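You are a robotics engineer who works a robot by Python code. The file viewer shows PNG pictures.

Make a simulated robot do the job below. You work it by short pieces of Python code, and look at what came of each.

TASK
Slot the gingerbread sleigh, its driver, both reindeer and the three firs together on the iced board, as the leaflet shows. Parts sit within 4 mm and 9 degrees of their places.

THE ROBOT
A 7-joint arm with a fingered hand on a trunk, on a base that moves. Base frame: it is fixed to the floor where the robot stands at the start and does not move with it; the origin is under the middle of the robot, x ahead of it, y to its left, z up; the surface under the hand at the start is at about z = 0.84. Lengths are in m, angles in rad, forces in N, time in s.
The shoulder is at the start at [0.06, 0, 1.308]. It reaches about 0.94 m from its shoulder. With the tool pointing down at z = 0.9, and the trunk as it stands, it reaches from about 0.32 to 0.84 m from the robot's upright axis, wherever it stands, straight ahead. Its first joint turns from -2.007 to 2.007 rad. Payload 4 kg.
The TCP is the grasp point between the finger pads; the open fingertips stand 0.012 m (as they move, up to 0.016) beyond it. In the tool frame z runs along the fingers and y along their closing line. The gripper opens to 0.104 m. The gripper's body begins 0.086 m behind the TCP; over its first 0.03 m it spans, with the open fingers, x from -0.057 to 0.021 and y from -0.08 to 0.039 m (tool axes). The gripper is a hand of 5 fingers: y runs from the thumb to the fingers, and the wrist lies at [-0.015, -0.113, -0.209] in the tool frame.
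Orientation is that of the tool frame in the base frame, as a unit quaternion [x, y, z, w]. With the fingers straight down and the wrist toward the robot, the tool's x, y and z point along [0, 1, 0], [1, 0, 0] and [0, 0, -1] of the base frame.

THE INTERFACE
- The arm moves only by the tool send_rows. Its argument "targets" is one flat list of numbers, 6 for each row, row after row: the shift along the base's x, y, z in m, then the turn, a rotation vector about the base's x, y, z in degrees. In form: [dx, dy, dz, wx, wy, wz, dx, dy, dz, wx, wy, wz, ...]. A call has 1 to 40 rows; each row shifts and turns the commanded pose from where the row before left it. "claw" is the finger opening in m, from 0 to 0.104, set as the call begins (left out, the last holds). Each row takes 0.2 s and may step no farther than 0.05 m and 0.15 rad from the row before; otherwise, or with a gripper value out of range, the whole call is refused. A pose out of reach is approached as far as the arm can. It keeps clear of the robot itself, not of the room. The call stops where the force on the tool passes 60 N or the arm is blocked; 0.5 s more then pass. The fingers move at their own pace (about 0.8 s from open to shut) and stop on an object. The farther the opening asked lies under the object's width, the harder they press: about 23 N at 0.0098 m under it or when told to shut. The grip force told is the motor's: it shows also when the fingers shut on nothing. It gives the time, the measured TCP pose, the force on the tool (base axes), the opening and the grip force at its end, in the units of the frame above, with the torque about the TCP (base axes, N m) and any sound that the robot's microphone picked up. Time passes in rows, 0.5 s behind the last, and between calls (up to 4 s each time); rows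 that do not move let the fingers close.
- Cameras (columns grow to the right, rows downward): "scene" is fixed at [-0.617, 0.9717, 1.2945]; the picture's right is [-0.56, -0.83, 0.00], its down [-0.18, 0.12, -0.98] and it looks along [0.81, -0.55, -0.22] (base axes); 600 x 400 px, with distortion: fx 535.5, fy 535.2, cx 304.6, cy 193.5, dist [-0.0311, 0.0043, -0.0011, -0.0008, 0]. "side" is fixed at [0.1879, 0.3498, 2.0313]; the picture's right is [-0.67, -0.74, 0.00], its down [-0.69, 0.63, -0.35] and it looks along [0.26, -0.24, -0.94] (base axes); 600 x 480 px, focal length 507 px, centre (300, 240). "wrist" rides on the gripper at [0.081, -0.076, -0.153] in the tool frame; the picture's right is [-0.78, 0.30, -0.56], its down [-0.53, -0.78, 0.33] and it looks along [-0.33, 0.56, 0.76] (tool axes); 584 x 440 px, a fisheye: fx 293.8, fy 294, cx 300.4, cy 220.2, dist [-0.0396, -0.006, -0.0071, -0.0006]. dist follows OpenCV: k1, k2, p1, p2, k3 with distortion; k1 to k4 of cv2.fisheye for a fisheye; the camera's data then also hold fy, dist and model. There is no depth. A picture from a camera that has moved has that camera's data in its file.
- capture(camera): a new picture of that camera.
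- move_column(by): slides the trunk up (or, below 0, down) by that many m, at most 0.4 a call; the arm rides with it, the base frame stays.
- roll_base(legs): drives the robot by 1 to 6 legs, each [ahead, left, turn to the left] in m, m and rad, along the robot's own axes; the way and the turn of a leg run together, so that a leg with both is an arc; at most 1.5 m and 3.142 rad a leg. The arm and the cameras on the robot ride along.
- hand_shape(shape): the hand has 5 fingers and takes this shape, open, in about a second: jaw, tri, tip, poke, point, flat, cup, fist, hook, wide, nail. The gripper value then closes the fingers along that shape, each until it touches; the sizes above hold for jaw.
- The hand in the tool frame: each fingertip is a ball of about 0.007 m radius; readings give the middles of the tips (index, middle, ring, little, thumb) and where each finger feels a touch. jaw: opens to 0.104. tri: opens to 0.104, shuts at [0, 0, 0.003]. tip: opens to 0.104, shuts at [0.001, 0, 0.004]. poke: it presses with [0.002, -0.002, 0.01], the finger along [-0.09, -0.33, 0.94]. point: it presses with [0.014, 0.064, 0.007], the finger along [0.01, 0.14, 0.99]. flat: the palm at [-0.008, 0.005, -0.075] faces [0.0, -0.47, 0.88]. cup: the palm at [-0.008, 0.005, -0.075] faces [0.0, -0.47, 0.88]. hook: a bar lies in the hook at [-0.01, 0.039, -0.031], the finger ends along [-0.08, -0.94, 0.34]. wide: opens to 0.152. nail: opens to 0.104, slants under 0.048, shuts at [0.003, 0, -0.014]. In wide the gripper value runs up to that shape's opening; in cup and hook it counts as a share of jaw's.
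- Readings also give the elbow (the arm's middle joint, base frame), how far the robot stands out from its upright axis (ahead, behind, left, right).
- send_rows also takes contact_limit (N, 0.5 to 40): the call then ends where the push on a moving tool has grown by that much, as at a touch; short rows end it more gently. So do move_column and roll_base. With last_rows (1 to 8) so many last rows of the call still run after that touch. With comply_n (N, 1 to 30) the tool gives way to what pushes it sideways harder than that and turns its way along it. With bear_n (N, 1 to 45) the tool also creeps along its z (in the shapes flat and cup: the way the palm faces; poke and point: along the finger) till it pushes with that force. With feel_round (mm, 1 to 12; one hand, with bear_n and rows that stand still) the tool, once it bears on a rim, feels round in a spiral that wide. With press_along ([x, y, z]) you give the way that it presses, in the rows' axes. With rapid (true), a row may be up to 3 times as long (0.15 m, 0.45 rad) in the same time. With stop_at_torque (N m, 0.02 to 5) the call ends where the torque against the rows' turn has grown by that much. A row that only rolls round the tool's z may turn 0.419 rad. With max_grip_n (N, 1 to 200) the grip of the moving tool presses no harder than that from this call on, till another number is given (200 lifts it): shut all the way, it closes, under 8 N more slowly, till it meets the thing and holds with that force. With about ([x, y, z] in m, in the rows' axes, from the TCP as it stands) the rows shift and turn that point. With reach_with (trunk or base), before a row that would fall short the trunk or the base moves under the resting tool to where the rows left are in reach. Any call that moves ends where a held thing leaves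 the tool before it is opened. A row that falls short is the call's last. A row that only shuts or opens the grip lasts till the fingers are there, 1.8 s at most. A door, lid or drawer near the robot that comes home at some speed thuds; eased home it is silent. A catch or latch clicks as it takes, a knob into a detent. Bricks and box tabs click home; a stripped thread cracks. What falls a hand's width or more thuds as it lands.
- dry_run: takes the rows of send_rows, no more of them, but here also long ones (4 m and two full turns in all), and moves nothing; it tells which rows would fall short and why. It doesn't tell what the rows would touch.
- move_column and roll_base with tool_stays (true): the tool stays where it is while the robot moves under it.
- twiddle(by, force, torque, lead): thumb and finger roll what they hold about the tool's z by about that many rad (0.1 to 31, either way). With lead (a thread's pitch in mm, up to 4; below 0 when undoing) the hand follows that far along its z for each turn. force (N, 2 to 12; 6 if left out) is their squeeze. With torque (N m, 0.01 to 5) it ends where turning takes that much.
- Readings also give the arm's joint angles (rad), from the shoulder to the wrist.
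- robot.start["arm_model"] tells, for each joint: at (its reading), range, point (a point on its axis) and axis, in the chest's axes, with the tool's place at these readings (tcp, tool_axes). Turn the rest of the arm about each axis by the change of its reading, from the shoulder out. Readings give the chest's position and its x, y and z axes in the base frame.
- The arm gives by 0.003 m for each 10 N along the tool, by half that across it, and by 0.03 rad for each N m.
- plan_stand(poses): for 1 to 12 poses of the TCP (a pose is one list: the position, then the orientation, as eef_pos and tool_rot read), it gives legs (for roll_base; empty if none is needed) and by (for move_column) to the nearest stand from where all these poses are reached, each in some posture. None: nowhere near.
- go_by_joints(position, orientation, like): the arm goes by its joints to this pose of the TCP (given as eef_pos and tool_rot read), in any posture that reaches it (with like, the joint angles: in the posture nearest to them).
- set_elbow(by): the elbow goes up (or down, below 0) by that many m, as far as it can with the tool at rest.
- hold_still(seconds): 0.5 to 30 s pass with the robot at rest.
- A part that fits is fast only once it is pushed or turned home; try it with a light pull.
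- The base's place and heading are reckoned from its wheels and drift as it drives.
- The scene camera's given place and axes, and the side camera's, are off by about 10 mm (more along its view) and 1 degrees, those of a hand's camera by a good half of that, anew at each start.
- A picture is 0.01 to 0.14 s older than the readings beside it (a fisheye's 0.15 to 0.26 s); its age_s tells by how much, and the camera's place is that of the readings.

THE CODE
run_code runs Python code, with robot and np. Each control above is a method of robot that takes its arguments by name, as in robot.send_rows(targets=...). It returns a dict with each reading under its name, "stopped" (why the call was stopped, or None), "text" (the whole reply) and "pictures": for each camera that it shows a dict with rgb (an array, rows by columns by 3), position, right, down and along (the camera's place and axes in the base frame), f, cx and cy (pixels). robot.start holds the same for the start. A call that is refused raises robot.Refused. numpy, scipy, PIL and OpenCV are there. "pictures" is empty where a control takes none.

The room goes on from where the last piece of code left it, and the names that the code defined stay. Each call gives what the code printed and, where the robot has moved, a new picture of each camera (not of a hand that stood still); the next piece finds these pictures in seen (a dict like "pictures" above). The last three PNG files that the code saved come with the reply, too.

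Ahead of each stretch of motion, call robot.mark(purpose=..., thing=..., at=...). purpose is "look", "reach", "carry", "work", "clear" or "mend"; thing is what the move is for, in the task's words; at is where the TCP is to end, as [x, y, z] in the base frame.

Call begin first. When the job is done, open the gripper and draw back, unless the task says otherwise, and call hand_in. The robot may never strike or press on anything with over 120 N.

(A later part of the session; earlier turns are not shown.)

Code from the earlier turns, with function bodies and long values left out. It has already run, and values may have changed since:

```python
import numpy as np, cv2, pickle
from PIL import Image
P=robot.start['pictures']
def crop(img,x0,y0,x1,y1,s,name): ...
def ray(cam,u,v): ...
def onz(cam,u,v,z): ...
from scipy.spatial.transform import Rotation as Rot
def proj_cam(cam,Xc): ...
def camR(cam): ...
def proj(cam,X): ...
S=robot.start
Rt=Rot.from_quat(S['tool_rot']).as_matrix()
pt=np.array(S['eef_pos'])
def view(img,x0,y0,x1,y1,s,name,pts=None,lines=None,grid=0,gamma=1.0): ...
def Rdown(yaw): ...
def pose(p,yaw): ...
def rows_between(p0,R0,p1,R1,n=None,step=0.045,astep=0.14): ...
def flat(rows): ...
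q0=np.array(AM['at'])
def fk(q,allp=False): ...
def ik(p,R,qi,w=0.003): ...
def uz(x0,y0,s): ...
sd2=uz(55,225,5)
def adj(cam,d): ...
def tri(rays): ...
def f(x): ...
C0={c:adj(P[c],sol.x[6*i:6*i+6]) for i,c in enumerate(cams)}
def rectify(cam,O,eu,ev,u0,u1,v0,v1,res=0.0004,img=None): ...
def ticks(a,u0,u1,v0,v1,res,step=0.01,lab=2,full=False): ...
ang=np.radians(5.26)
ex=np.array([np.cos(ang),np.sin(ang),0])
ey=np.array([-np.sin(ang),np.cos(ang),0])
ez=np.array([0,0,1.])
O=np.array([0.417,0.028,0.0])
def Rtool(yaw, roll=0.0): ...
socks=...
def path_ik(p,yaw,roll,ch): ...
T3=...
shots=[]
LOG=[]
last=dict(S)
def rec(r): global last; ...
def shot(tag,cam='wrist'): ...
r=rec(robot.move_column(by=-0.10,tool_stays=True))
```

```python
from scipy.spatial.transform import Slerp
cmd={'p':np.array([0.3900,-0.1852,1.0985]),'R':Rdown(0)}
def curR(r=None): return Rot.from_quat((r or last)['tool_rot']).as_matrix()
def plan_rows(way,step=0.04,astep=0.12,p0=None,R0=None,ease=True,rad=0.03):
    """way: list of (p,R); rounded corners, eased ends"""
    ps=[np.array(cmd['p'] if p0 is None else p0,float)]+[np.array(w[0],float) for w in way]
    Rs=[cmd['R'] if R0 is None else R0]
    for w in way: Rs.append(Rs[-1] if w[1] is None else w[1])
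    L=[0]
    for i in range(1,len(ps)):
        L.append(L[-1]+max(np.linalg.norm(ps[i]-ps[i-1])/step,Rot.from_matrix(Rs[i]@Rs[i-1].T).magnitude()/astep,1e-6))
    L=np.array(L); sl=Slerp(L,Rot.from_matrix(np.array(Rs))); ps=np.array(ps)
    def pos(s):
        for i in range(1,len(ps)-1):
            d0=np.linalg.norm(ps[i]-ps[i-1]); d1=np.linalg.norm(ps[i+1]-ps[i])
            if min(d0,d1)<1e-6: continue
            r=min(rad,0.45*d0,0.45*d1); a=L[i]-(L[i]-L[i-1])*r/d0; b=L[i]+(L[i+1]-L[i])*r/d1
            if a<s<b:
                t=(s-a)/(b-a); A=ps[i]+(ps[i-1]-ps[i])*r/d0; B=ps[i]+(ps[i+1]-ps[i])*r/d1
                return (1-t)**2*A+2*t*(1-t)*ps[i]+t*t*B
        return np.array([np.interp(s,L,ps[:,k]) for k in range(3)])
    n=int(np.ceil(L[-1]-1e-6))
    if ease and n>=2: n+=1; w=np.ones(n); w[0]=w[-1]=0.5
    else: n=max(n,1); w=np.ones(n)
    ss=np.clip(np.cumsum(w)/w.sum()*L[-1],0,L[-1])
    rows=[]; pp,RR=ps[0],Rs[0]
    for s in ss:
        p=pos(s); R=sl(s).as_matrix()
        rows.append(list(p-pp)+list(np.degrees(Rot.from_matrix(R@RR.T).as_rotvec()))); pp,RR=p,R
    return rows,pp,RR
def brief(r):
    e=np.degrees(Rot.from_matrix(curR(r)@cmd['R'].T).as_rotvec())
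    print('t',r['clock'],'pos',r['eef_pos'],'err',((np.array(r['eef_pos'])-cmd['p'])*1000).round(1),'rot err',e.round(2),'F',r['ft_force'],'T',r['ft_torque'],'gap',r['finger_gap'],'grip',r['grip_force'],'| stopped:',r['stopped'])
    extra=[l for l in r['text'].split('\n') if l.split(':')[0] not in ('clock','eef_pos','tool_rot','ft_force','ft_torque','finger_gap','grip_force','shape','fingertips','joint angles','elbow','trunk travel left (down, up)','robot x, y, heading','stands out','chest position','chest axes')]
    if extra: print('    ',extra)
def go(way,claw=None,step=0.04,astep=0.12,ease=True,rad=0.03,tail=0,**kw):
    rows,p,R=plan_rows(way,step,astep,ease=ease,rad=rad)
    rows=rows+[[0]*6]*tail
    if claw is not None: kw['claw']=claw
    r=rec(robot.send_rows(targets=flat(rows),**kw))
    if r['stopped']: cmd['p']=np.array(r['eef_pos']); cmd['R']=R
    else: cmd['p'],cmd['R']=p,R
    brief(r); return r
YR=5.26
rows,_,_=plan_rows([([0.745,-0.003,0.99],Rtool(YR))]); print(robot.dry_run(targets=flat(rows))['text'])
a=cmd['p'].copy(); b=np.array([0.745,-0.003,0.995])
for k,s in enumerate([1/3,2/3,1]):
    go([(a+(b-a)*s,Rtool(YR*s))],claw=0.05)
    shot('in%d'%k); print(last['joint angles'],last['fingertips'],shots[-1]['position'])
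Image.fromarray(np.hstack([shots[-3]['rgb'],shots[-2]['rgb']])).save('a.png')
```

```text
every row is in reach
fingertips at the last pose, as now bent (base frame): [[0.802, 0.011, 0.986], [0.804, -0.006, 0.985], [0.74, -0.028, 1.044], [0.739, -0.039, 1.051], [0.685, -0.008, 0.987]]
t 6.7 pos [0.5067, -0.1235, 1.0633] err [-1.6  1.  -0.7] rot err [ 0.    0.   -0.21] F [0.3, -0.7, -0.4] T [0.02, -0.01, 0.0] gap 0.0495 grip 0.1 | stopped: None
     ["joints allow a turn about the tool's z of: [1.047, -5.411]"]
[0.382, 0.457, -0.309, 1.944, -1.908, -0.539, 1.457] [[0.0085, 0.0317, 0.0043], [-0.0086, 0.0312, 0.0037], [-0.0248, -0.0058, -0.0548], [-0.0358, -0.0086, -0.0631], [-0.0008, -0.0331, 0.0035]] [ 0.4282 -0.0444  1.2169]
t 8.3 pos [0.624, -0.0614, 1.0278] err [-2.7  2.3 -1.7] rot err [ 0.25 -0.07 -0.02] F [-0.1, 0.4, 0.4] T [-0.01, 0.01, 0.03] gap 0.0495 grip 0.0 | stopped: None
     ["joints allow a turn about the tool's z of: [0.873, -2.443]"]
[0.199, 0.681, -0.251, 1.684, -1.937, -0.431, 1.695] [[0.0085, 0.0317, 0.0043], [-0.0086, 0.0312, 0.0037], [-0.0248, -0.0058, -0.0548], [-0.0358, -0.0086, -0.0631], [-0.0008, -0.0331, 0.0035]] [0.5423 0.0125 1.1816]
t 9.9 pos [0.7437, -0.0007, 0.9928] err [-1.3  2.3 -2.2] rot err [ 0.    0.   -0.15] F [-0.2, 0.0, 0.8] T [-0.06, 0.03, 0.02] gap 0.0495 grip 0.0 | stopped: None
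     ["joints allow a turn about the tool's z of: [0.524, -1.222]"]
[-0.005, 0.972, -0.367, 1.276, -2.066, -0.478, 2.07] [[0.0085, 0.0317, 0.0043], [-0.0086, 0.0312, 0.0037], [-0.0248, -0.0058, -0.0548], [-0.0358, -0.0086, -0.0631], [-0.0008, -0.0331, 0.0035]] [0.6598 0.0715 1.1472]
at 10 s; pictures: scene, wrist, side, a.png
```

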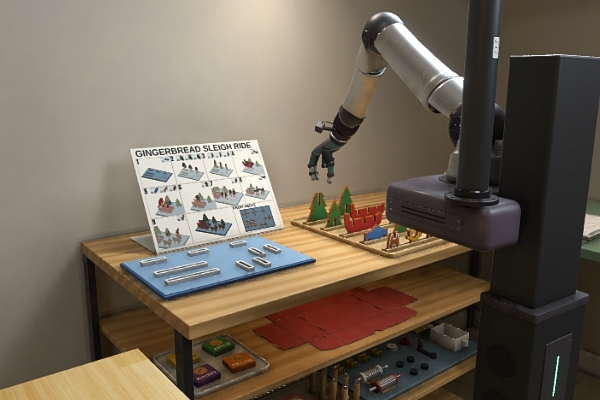

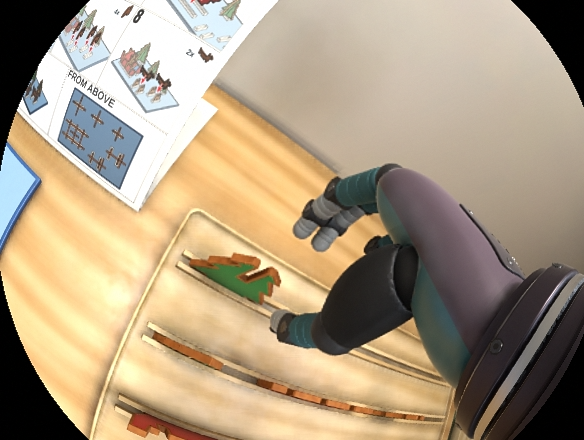

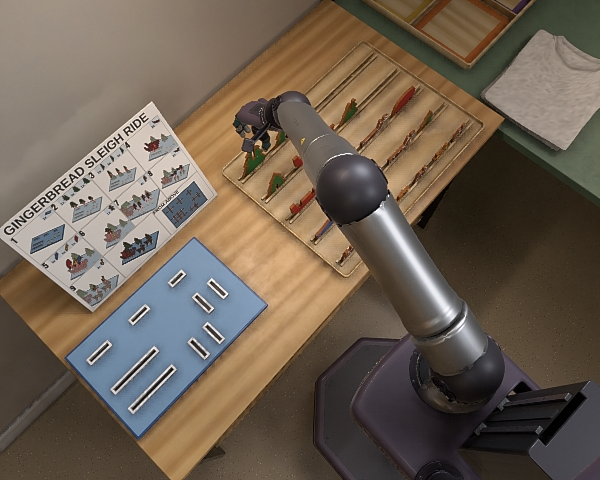

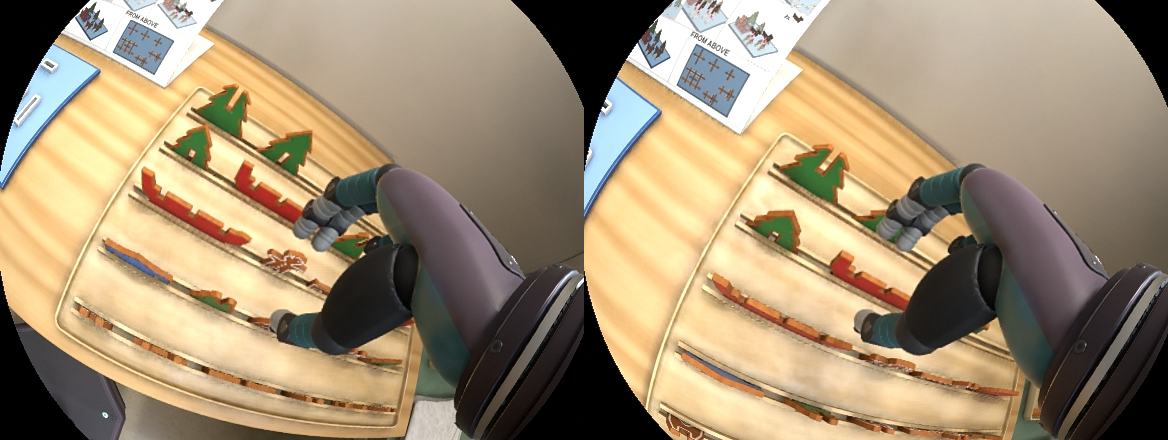

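```python
mount=np.zeros(6)
def wcam(i,m=None,d=None):
    s=shots[i] if not isinstance(i,dict) else i
    m=mount if m is None else m
    R=camR(s); c=dict(s); p=s['position']+R@m[:3]; R=R@Rot.from_rotvec(m[3:]).as_matrix()
    d=s.get('d') if d is None else d
    if d is not None: p=p+d[:3]; R=Rot.from_rotvec(d[3:]).as_matrix()@R
    c['position']=p; c['right'],c['down'],c['along']=R.T; return c
def rowview(ids,k,u0,u1,z0,z1,res=0.0002,dx=-0.009):
    return np.hstack([ticks(rectify(wcam(i),O+ex*(0.085*k+dx),-ey,ez,u0,u1,z0,z1,res),u0,u1,z0,z1,res) for i in ids])
print([(i,s['tag']) for i,s in enumerate(shots)])
Image.fromarray(np.vstack([rowview([4,5],4,0.0,0.11,0.835,0.96,0.00018),rowview([3,4],4,0.12,0.23,0.835,0.96,0.00018)])).save('a.png')
view(shots[6]['rgb'],160,190,360,350,6,'b.png')
view(shots[6]['rgb'],0,0,260,220,5,'c.png')
```

```text
[(0, 'start'), (1, 'start_tri'), (2, 'after_roll'), (3, 'after_col'), (4, 'in0'), (5, 'in1'), (6, 'in2')]
at 10 s; pictures: a.png, b.png, c.png
```

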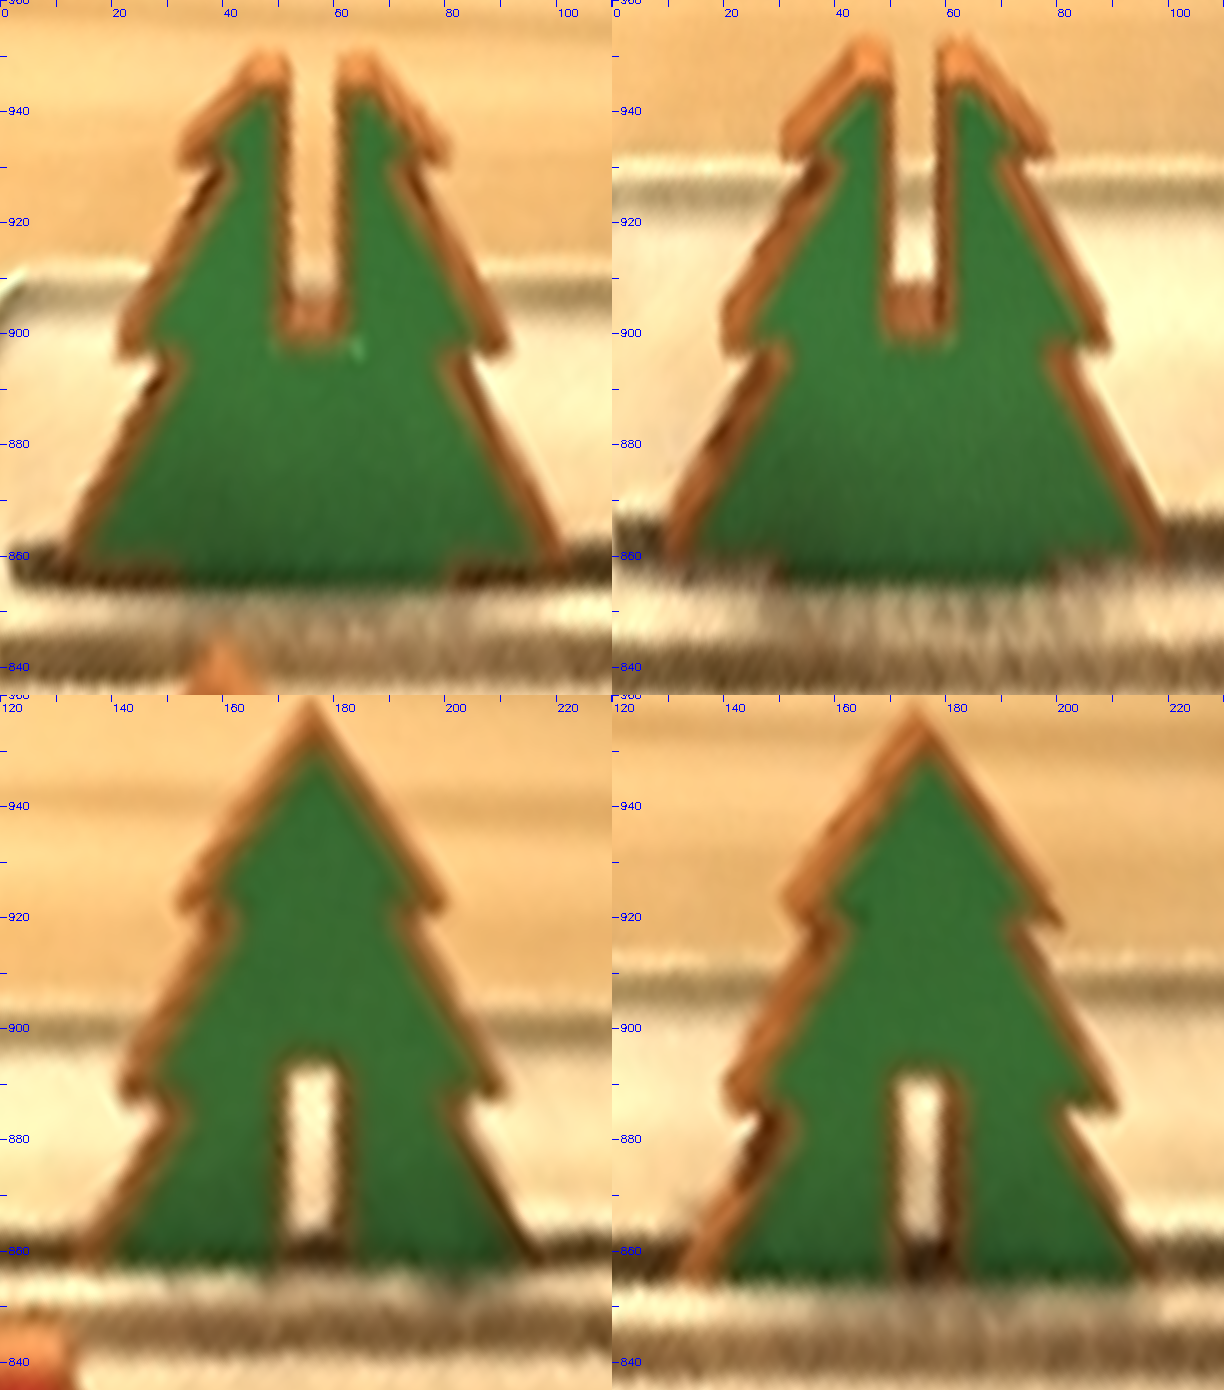

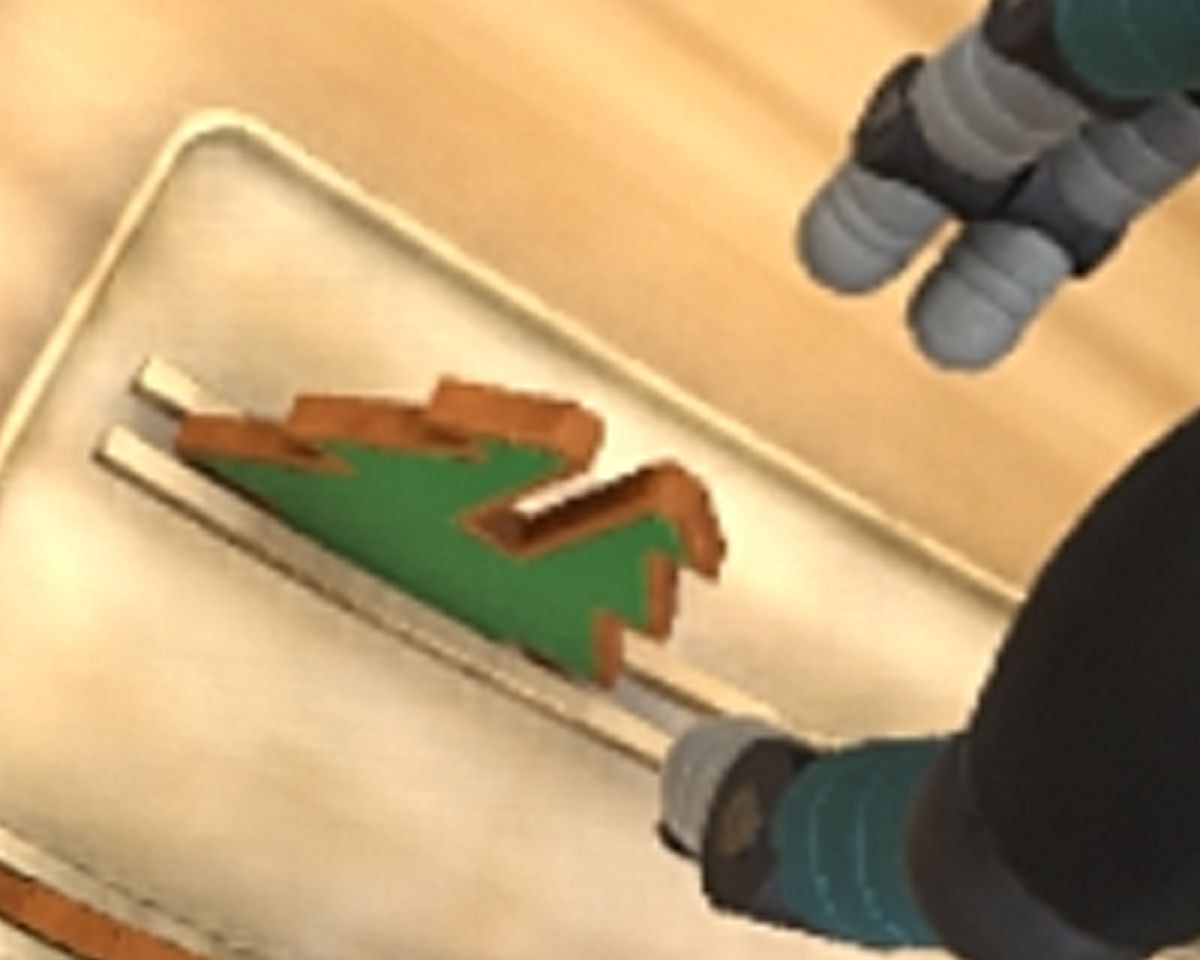

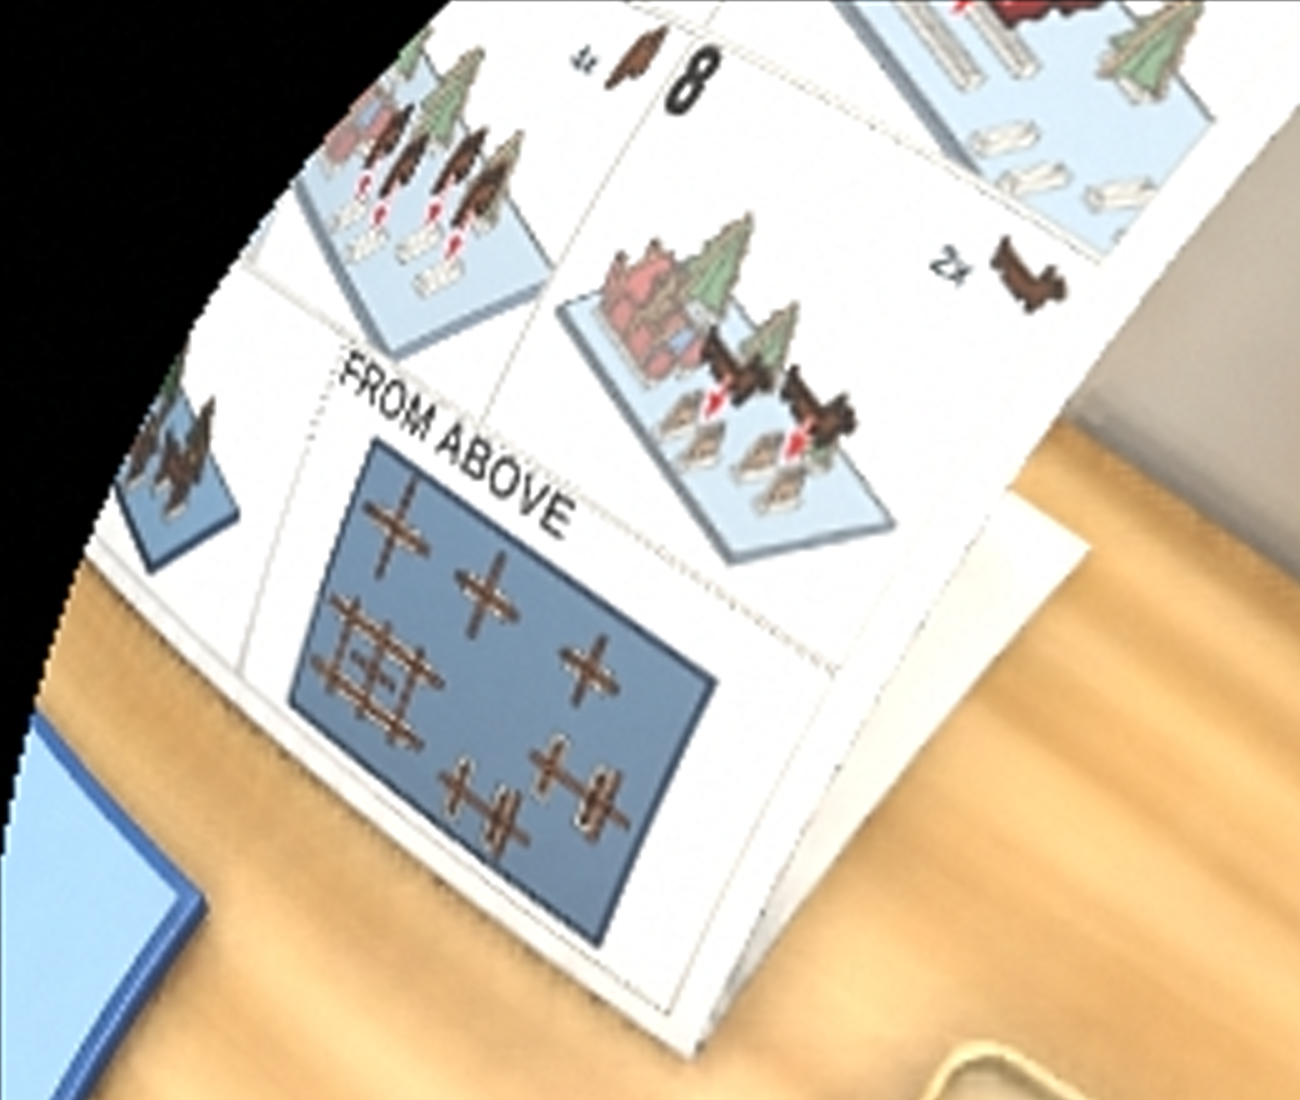

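```python
r_=0.00018
A=rowview([4],2,0.0,0.18,0.84,0.925,r_); B=rowview([3],2,0.19,0.265,0.84,0.925,r_)
top=np.hstack([A,B])
A=rowview([4],3,0.005,0.09,0.84,0.945,r_); B=rowview([0],3,0.295,0.385,0.84,0.945,r_); C=rowview([0],2,0.19,0.27,0.84,0.945,r_)
bot=np.hstack([A,B,C])
def vs(ims):
    w=max(i.shape[1] for i in ims); return np.vstack([np.pad(i,((0,4),(0,w-i.shape[1]),(0,0))) for i in ims])
Image.fromarray(vs([top,bot])).save('a.png')
A=rowview([0],2,0.275,0.405,0.84,0.92,r_); B=rowview([0],1,0.29,0.415,0.84,0.92,r_)
C=rowview([3],1,0.0,0.115,0.84,0.925,r_); D=rowview([3],1,0.12,0.28,0.84,0.925,r_)
Image.fromarray(vs([np.hstack([A,B]),np.hstack([C,D])])).save('b.png')
```

```text
at 10 s; pictures: a.png, b.png
```

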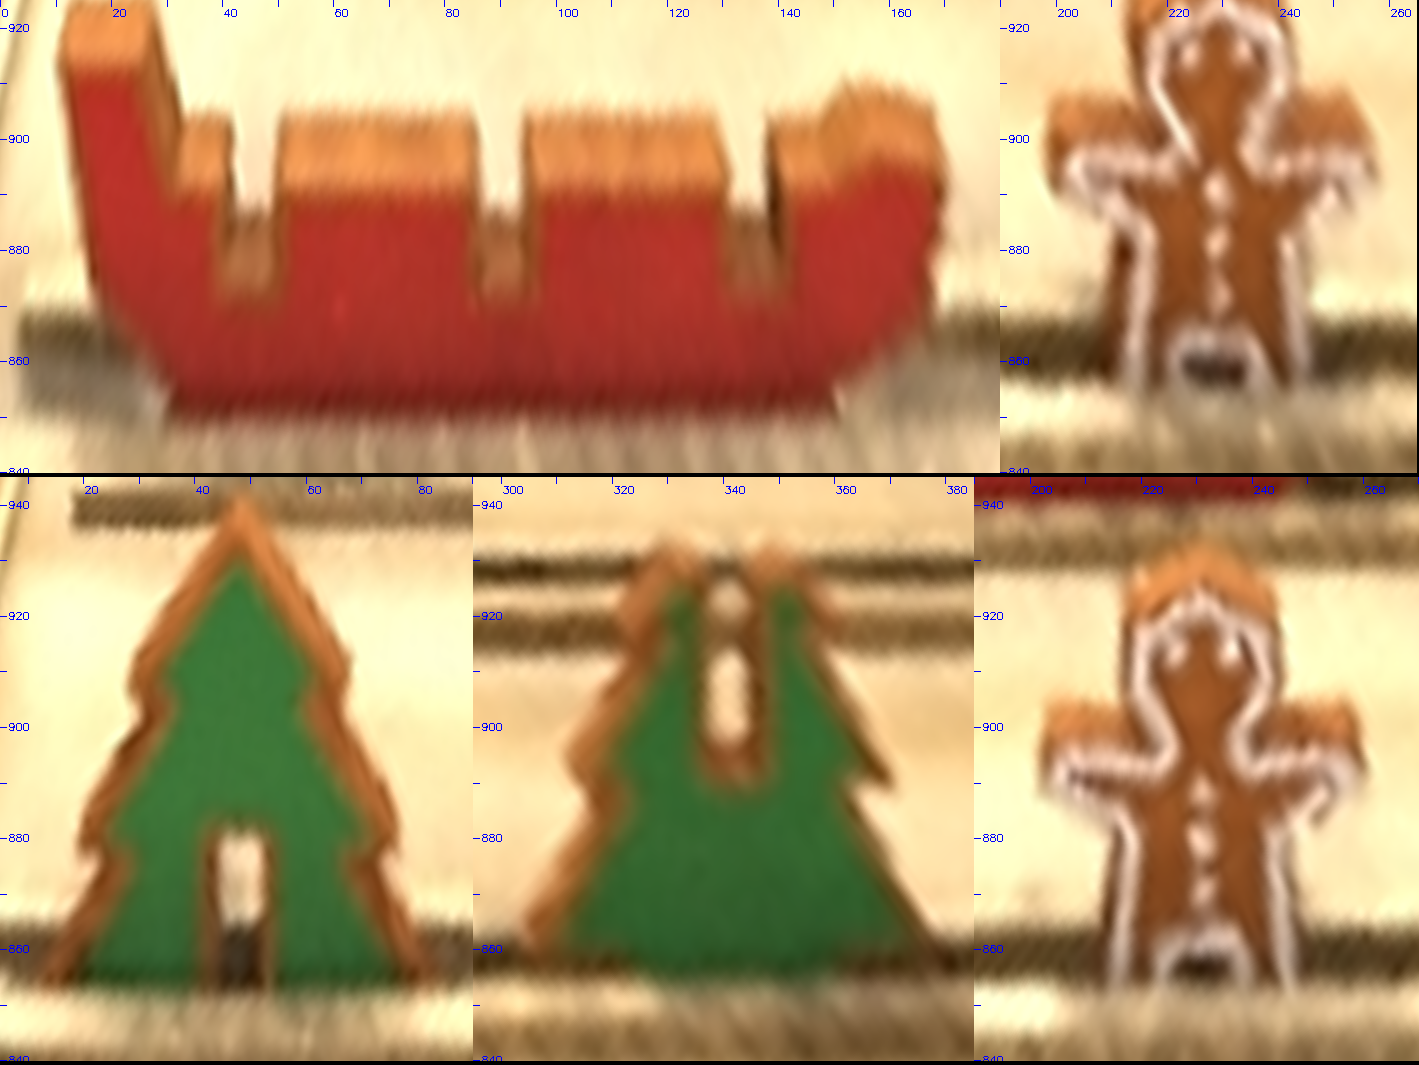

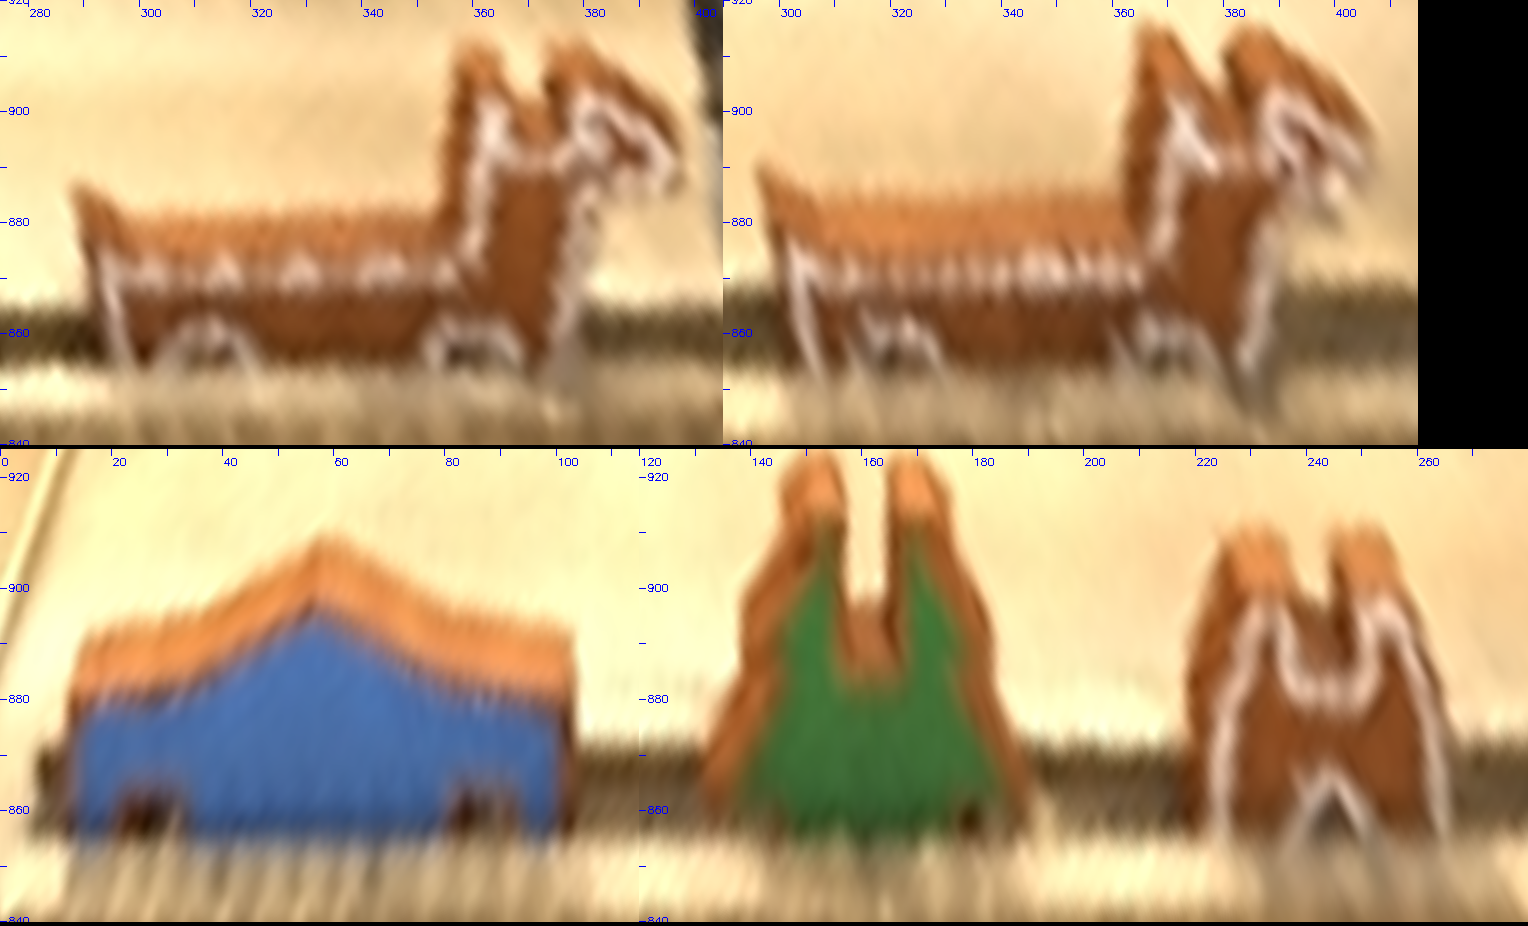

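```python
for s in shots:
    R=curR(s['read']); print(s['tag'],(R.T@(s['position']-np.array(s['read']['eef_pos']))*1000).round(1),np.degrees(Rot.from_matrix((R.T@camR(s))@(Rt.T@camR(P['wrist'])).T).as_rotvec()).round(2))
print(seen['wrist']['position'],seen['wrist']['right'],shots[-1]['position'],shots[-1]['right'])
c2=robot.capture(camera='wrist')['pictures']['wrist']; print(c2['position'],c2['right'],np.abs(c2['rgb'].astype(int)-shots[-1]['rgb']).mean(),np.abs(c2['rgb'].astype(int)-seen['wrist']['rgb']).mean())
src=r'''
import numpy as np, cv2
from scipy.spatial.transform import Rotation as Rot
from scipy.ndimage import map_coordinates, gaussian_filter1d
def expm(w): return cv2.Rodrigues(np.asarray(w,float))[0]
def logm(R): return Rot.from_matrix(R).as_rotvec()
B={}; PRI={}   # parameter blocks, priors (mean, sigma)
def block(n,val,sig):
    B[n]=np.array(val,float); PRI[n]=(np.array(val,float),np.ones(len(val))*np.array(sig,float))
SH={}
def defshape(n,pts,sym,col,sig=1.0):
    pts=np.array(pts,float); SH[n]=dict(sym=sym,col=col)
    sg=np.ones(pts.shape)*sig
    if sym: sg[np.abs(pts[:,0])<1e-9,0]=1e-3
    sg[np.abs(pts[:,1])<1e-9,1]=1e-3
    block('sh:'+n,pts.ravel(),sg.ravel()); SH[n]['axis']=np.abs(pts[:,0])<1e-9
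def outline(n):
    p=B['sh:'+n].reshape(-1,2)
    if SH[n]['sym']:
        q=(p*[-1,1])[~SH[n]['axis']][::-1]; p=np.vstack([p,q])
    return p   # counter-clockwise, mm
def inpoly(P,q):
    x,y=q[:,0:1],q[:,1:2]; a=P; b=np.roll(P,-1,0)
    c=((a[:,1]>y)!=(b[:,1]>y))&(x<(b[:,0]-a[:,0])*(y-a[:,1])/(b[:,1]-a[:,1]+1e-12)+a[:,0])
    return c.sum(1)%2==1
def polydist(P,q):
    a=P; d=np.roll(P,-1,0)-a; t=np.clip(((q[:,None]-a)*d).sum(2)/((d*d).sum(1)+1e-12),0,1)
    return np.linalg.norm(q[:,None]-a-t[...,None]*d,axis=2).min(1)
OB={}
def defobj(n,shape,p,R,sig,frame='world'):
    OB[n]=dict(shape=shape,p=np.array(p,float),R=np.array(R,float),frame=frame); block('po:'+n,np.zeros(6),sig)
def opose(n):
    o=OB[n]; d=B['po:'+n]; p=o['p']+o['R']@d[:3]; R=o['R']@expm(d[3:])
    if o['frame'] not in('world','tool'):
        P0,R0=opose(o['frame']); return P0+R0@p,R0@R
    return p,R
def root(n):
    f=OB[n]['frame']; return f if f in('world','tool') else root(f)
def chain(n):
    f=OB[n]['frame']; return ['po:'+n]+([] if f in('world','tool') else chain(f))
def thick(n): return B['th:'+OB[n]['shape']][0] if 'th:'+OB[n]['shape'] in B else B['T'][0]
def campose(i,frame='world'):
    s=shots[i]
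    if s['cam']!='wrist':
        d=B['cam:'+s['cam']]; return s['position']+d[:3],expm(d[3:])@s['R0']
    m=B['mount']
    if frame=='tool': return CT_p+CT_R@m[:3],CT_R@expm(m[3:])
    d=B['shot%d'%i]; R=s['R0']
    return s['position']+R@m[:3]+d[:3],expm(d[3:])@R@expm(m[3:])
def toolpose(i):
    p,R=campose(i); a,A=campose(i,'tool'); Rt=R@A.T; return p-Rt@a,Rt
def prep(i):
    s=shots[i]
    if 'R0' in s: return
    s['R0']=camR(s); s['fl']=s['rgb'].astype(np.float32)
    h,w=s['rgb'].shape[:2]; m=np.zeros((h,w),np.uint8)
    if s['cam']=='wrist':
        block('shot%d'%i,np.zeros(6),[0.0007]*3+[0.0012]*3)
        yy,xx=np.mgrid[:h,:w]; m[np.hypot(xx-s['cx'],yy-s['cy'])>296]=1
        p,R=campose(i,'tool'); t=proj_cam(s,(np.array(s['read']['fingertips'])-p)@R)
        def cap(a,b,r0,r1):
            for k in np.linspace(0,1,25):
                q=np.array(a)+(np.array(b)-np.array(a))*k; cv2.circle(m,(int(round(q[0])),int(round(q[1]))),int(round(r0+(r1-r0)*k)),1,-1)
        base=np.array([395,275.]); mid=t[4]+(base-t[4])*0.33+[0,s.get('thumbdy',18)]
        cap(t[4],mid,15,22); cap(mid,mid+(base-mid)*0.35,24,44); cap(mid+(base-mid)*0.35,base,44,40)
        k=np.array([345,195.]); cap(t[0],(t[0]+k)/2+[-6,-5],12,17); cap((t[0]+k)/2+[-6,-5],k,17,22); cap(k,[385,180],22,22); cap(t[1],[360,215],12,18); cap([372,245],[390,240],14,14)
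        cv2.fillPoly(m,[np.array([(375,160),(410,163),(470,200),(530,262),(584,262),(584,440),(452,440),(450,390),(410,340),(372,240)],np.int32)],1)
    m[:3]=1; m[-3:]=1; m[:,:3]=1; m[:,-3:]=1
    s['mask']=m
def local_cam(n,i):
    p,R=opose(n); c,C=campose(i,root(n)); return (c-p)@R*1000,R.T@C
def pix(n,i,L):
    c,C=local_cam(n,i); return proj_cam(shots[i],(L-c)@C)
def lpts(n,E):
    """E rows: edge index, t, w (-1 front..1 back), inset code (0 none,1 icing,2 piping)"""
    P=outline(OB[n]['shape']); k=E[:,0].astype(int); a=P[k]; d=np.roll(P,-1,0)[k]-a
    nin=np.c_[-d[:,1],d[:,0]]/np.linalg.norm(d,axis=1)[:,None]
    I=B['ice']; ins=np.choose(E[:,3].astype(int),[0,I[0],I[2]]); up=np.choose(E[:,3].astype(int),[0,I[1],I[3]])
    q=a+d*E[:,1:2]+nin*ins[:,None]
    return np.c_[q[:,0],E[:,2]*(thick(n)/2+up),q[:,1]]
def hidden(n,i,L,occ,eps=0.4):
    """are local points L of n hidden by the objects occ?"""
    p,R=opose(n); X=L/1000@R.T+p; hid=np.zeros(len(L),bool)
    for m in occ:
        Y=X
        if root(m)!=root(n):
            a,A=toolpose(i); Y=X@A.T+a if root(n)=='tool' else (X-a)@A
        q,Q=opose(m); Y=(Y-q)@Q*1000; c,_=local_cam(m,i); D=c-Y; ln=np.linalg.norm(D,axis=1); P=outline(OB[m]['shape']); T=thick(m)
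        lo,hi=P.min(0)-3,P.max(0)+3
        for w in np.linspace(-T/2,T/2,7):
            t=(w-Y[:,1])/(D[:,1]+1e-9); Z=(Y+t[:,None]*D)[:,[0,2]]
            ok=(t*ln>(eps if m==n else 0.0))&(t<1)&~hid&(Z>lo).all(1)&(Z<hi).all(1)
            if ok.any():
                ins=inpoly(P,Z[ok])
                if m!=n: ins|=polydist(P,Z[ok])<1.5
                hid[np.where(ok)[0][ins]]=True
    return hid
def samples(n,i,occ,sp=1.6):
    P=outline(OB[n]['shape']); N=len(P); col=SH[OB[n]['shape']]['col']; c,C=local_cam(n,i); T=thick(n)
    sg=-1. if c[1]<0 else 1.; d=np.roll(P,-1,0)-P; nout=np.c_[d[:,1],-d[:,0]]/np.linalg.norm(d,axis=1)[:,None]
    facing=((c[[0,2]]-P)*nout).sum(1)>0
    E=[];E2=[];K=[]
    uvv=pix(n,i,np.c_[P[:,0],np.full(N,sg*T/2),P[:,1]]); uvb=pix(n,i,np.c_[P[:,0],np.full(N,-sg*T/2),P[:,1]])
    graz=abs(c[1])/np.linalg.norm(c)
    for k in range(N):
        l=np.linalg.norm(uvv[(k+1)%N]-uvv[k]); m=int((l-2.0)/sp)
        if m>=1:
            for t in 0.5+(np.arange(m)-(m-1)/2)*sp/l:
                w=-sg if facing[k] else sg
                E.append([k,t,w,0]);E2.append([k,t+0.01,w,0]);K.append(0)
                if graz>0.2 and col in('green','red','blue','yellow','brown'):
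                    kk=2 if col=='brown' else 1
                    E.append([k,t,sg,kk]);E2.append([k,t+0.01,sg,kk]);K.append(kk)
        if facing[k]!=facing[k-1] and d[k-1,0]*d[k,1]-d[k-1,1]*d[k,0]>0:
            l=np.linalg.norm(uvv[k]-uvb[k]); m=int((l-2.0)/sp)
            for t in (np.arange(m)-(m-1)/2)*sp/l*2:
                E.append([k,0,t,0]);E2.append([k,0,t+0.02,0]);K.append(3)
    if not E: return None
    E=np.array(E,float);E2=np.array(E2,float);K=np.array(K)
    L=lpts(n,E); uv=pix(n,i,L); tg=pix(n,i,lpts(n,E2))-uv; tg/=np.linalg.norm(tg,axis=1)[:,None]+1e-12; nr=np.c_[-tg[:,1],tg[:,0]]
    k=E[:,0].astype(int); o=nout[k].copy(); o[K==3]+=nout[k[K==3]-1]
    nr*=np.sign(((pix(n,i,L+0.1*np.c_[o[:,0],0*k,o[:,1]])-uv)*nr).sum(1))[:,None]
    ok=np.ones(len(E),bool); q=L[:,[0,2]]; ins=(K==1)|(K==2)
    ok[ins]=inpoly(P,q[ins])&(polydist(P,q[ins])>np.where(K[ins]==1,B['ice'][0],B['ice'][2])*0.95)
    Lo=L+np.where(ins,0,1.0)[:,None]*np.c_[o[:,0],0*k,o[:,1]]*0.6
    ok&=~hidden(n,i,Lo,[n])|ins
    ok&=~hidden(n,i,L,[m for m in occ if m!=n])
    M=shots[i]['mask']; u=np.clip(np.round(uv).astype(int),0,[M.shape[1]-1,M.shape[0]-1]); ok&=M[u[:,1],u[:,0]]==0
    # width of gingerbread between icing and silhouette, px
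    Es=E.copy(); Es[:,3]=0; Es[:,2]=np.where(facing[k],-sg,sg); Ei=E.copy(); Ei[:,3]=2 if col=='brown' else 1; Ei[:,2]=sg
    wd=np.abs(((pix(n,i,lpts(n,Es))-pix(n,i,lpts(n,Ei)))*nr).sum(1)); wd[K==3]=5
    return dict(E=E[ok],K=K[ok],uv=uv[ok],nr=nr[ok],tg=tg[ok],wd=wd[ok])
def ginger(c):
    s=c.sum(-1)+1e-6; r,g,b=c[...,0]/s,c[...,1]/s,c[...,2]/s
    return (r>0.45)&(g>0.22)&(g<0.37)&(b<0.23)
def iscol(c,col):
    s=c.sum(-1)+1e-6; r,g,b=c[...,0]/s,c[...,1]/s,c[...,2]/s
    return {'green':g>0.42,'red':(r>0.56)&(g<0.24),'blue':b>0.40,'yellow':(g>0.36)&(b<0.17)}[col]
def match(n,i,occ,rng=3.0):
    prep(i); S=samples(n,i,occ)
    if S is None or not len(S['E']): return None
    col=SH[OB[n]['shape']]['col']; st=0.25; ts=np.arange(-rng-2.5,rng+2.51,st); img=shots[i]['fl']; pr=0
    for off in(-0.6,0,0.6):
        q=S['uv'][:,None]+ts[None,:,None]*S['nr'][:,None]+off*S['tg'][:,None]
        pr=pr+cv2.remap(img,q[...,0].astype(np.float32),q[...,1].astype(np.float32),cv2.INTER_CUBIC)/3
    pr=np.maximum(pr,1); K=S['K']; h=6
    cin=np.roll(pr,h,1); cout=np.roll(pr,-h,1); g=gaussian_filter1d(pr,2.0,axis=1,order=1)/st
    dd=cout-cin; con=np.linalg.norm(dd,axis=2); sc=np.linalg.norm(g,axis=2)
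    val=np.ones(sc.shape,bool); sil=(K==0)|(K==3)
    if col in('wood','white','board'):
        pass
    else:
        val[sil]=ginger(cin[sil])|(S['wd'][sil]<1.8)[:,None]
        if col!='brown':
            m=K==1; val[m]=iscol(cin[m],col)&~iscol(cout[m],col)
            w={'green':[1,-1,0],'red':[-0.35,1,0],'blue':[1,0,-1],'yellow':[0.6,-1,0.4]}[col]
            sc[m]=np.maximum(g[m]@np.array(w,float),0)
        else:
            m=K==2; g2=-gaussian_filter1d(pr[...,2],3.0,axis=1,order=2)/st**2; sc[m]=np.maximum(g2[m],0); val[m]=pr[m][...,2]>70
    pk=(sc>np.roll(sc,1,1))&(sc>=np.roll(sc,-1,1))&val&(np.abs(ts)<=rng)&(sc>7)
    w=sc**0.5*np.exp(-0.5*(ts/(0.7*rng))**2)*pk; j=w.argmax(1); r=np.arange(len(j)); ok=w[r,j]>0; j=np.clip(j,1,len(ts)-2)
    a,b,c=sc[r,j-1],sc[r,j],sc[r,j+1]; t=ts[j]+st*np.clip(0.5*(a-c)/(a-2*b+c-1e-9),-1,1)
    if col not in('wood','white','board'): ok&=(S['wd']>1.8)|((K!=0)&(S['wd']>1.0))
    tgt=S['uv']+t[:,None]*S['nr']; E=S['E'][ok]; nr=S['nr'][ok]; tgt=tgt[ok]; K=K[ok]; sig=0.6*np.sqrt(np.maximum(1,20/b[ok]))
    if ok.sum()<4: return None
    sil=((K==0)|(K==3))*1.0
    def res(): return (((pix(n,i,lpts(n,E))-tgt)*nr).sum(1)+B['bias'][0]*sil)/sig
    s=shots[i]; cd=(['mount']+(['shot%d'%i] if root(n)=='world' else [])) if s['cam']=='wrist' else ['cam:'+s['cam']]
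    return dict(res=res,deps=chain(n)+['sh:'+OB[n]['shape'],'T','ice','bias','th:'+OB[n]['shape']]+cd,n=n,i=i,tgt=tgt,sig=sig,K=K,tot=len(ok))
def solve(G,free,iters=3,cov=False):
    free=[f for f in dict.fromkeys(free) if f in B]; off={};N=0
    for f in free: off[f]=N; N+=len(B[f])
    for it in range(iters):
        H=np.zeros((N,N)); g=np.zeros(N)
        for f in free:
            m,s=PRI[f]; k=off[f]+np.arange(len(m)); H[k,k]+=1/s**2; g[k]+=(B[f]-m)/s**2
        for q in G:
            dp=[f for f in dict.fromkeys(q['deps']) if f in off]
            if not dp: continue
            r=q['res'](); J=[];I=[]
            for f in dp:
                for k in range(len(B[f])):
                    e=PRI[f][1][k]*1e-3; B[f][k]+=e; J.append((q['res']()-r)/e); B[f][k]-=e; I.append(off[f]+k)
            J=np.array(J).T; w=1/(1+(r/q.get('c',1.0))**2) if q.get('robust',True) else np.ones(len(r))
            H[np.ix_(I,I)]+=J.T@(J*w[:,None]); g[I]+=J.T@(r*w)
        sc=1/np.sqrt(np.diag(H)); dx=-sc*np.linalg.solve(H*sc*sc[:,None],g*sc)
        for f in free: B[f]+=dx[off[f]:off[f]+len(B[f])]
    if cov:
        Cv=np.linalg.inv(H*sc*sc[:,None])*sc*sc[:,None]
        return {f:np.sqrt(np.diag(Cv))[off[f]:off[f]+len(B[f])] for f in free}
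def wire(n,i,occ=()):
    prep(i); P=outline(OB[n]['shape']); T=thick(n); c,_=local_cam(n,i); sg=-1 if c[1]<0 else 1; Q=np.vstack([P,P[:1]])
    Q=np.vstack([Q[k]+(Q[k+1]-Q[k])*t for k in range(len(P)) for t in np.linspace(0,1,2+int(np.linalg.norm(Q[k+1]-Q[k])/15))])
    return [(pix(n,i,np.c_[Q[:,0],np.full(len(Q),sg*T/2),Q[:,1]]),(0,255,255)),(pix(n,i,np.c_[Q[:,0],np.full(len(Q),-sg*T/2),Q[:,1]]),(255,0,255))]
def stat(G):
    return ' '.join('%s@%d:%d/%d %.2f'%(q['n'],q['i'],len(q['sig']),q['tot'],np.median(np.abs(q['res']()*q['sig']))) for q in G if 'n' in q)
'''
open('vis.py','w').write(src); exec(src)
```

```text
start [  80.   -76.1 -152.9] [0. 0. 0.]
start_tri [  80.4  -76.  -152.7] [-0.16  0.2   0.08]
after_roll [  80.9  -77.4 -153.6] [-0.13  0.2   0.08]
after_col [  79.6  -75.9 -155. ] [-0.04  0.07  0.03]
in0 [  81.2  -76.3 -153.6] [0.02 0.09 0.1 ]
in1 [  79.4  -76.8 -153.6] [0.01 0.13 0.04]
in2 [  79.4  -77.1 -154.4] [-0.11  0.09 -0.02]
[0.6598 0.0715 1.1472] [ 0.3639 -0.7458  0.5579] [0.6598 0.0715 1.1472] [ 0.3639 -0.7458  0.5579]
[0.6598 0.0715 1.1472] [ 0.3639 -0.7458  0.5579] 2.5930858239933583 1.0668781133250311
at 10 s; pictures: none, as the robot has not moved
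```

```python
a=shots[-1]['rgb'].astype(np.float32); b=c2['rgb'].astype(np.float32)
print(a.mean((0,1)),b.mean((0,1)))
def shift(a,b,box):
    x0,y0,x1,y1=box; A=cv2.cvtColor(a,cv2.COLOR_RGB2GRAY)[y0:y1,x0:x1]; Bq=cv2.cvtColor(b,cv2.COLOR_RGB2GRAY)[y0:y1,x0:x1]
    W=np.eye(2,3,dtype=np.float32); _,W=cv2.findTransformECC(A,Bq,W,cv2.MOTION_TRANSLATION); return W[:,2]
for box in[(60,60,160,200),(170,230,270,320),(130,320,260,430),(280,170,400,260)]: print(shift(a,b,box))
Image.fromarray(np.clip(128+(a-b)*5,0,255).astype(np.uint8)).save('a.png')
```

```text
[171.47267 153.8706  128.92612] [173.92949 156.61896 131.2005 ]
[-0.00089693  0.00713072]
[ 0.00569164 -0.01296569]
[-0.00701786 -0.00405149]
[ 0.00579634 -0.00503224]
at 10 s; pictures: a.png
```

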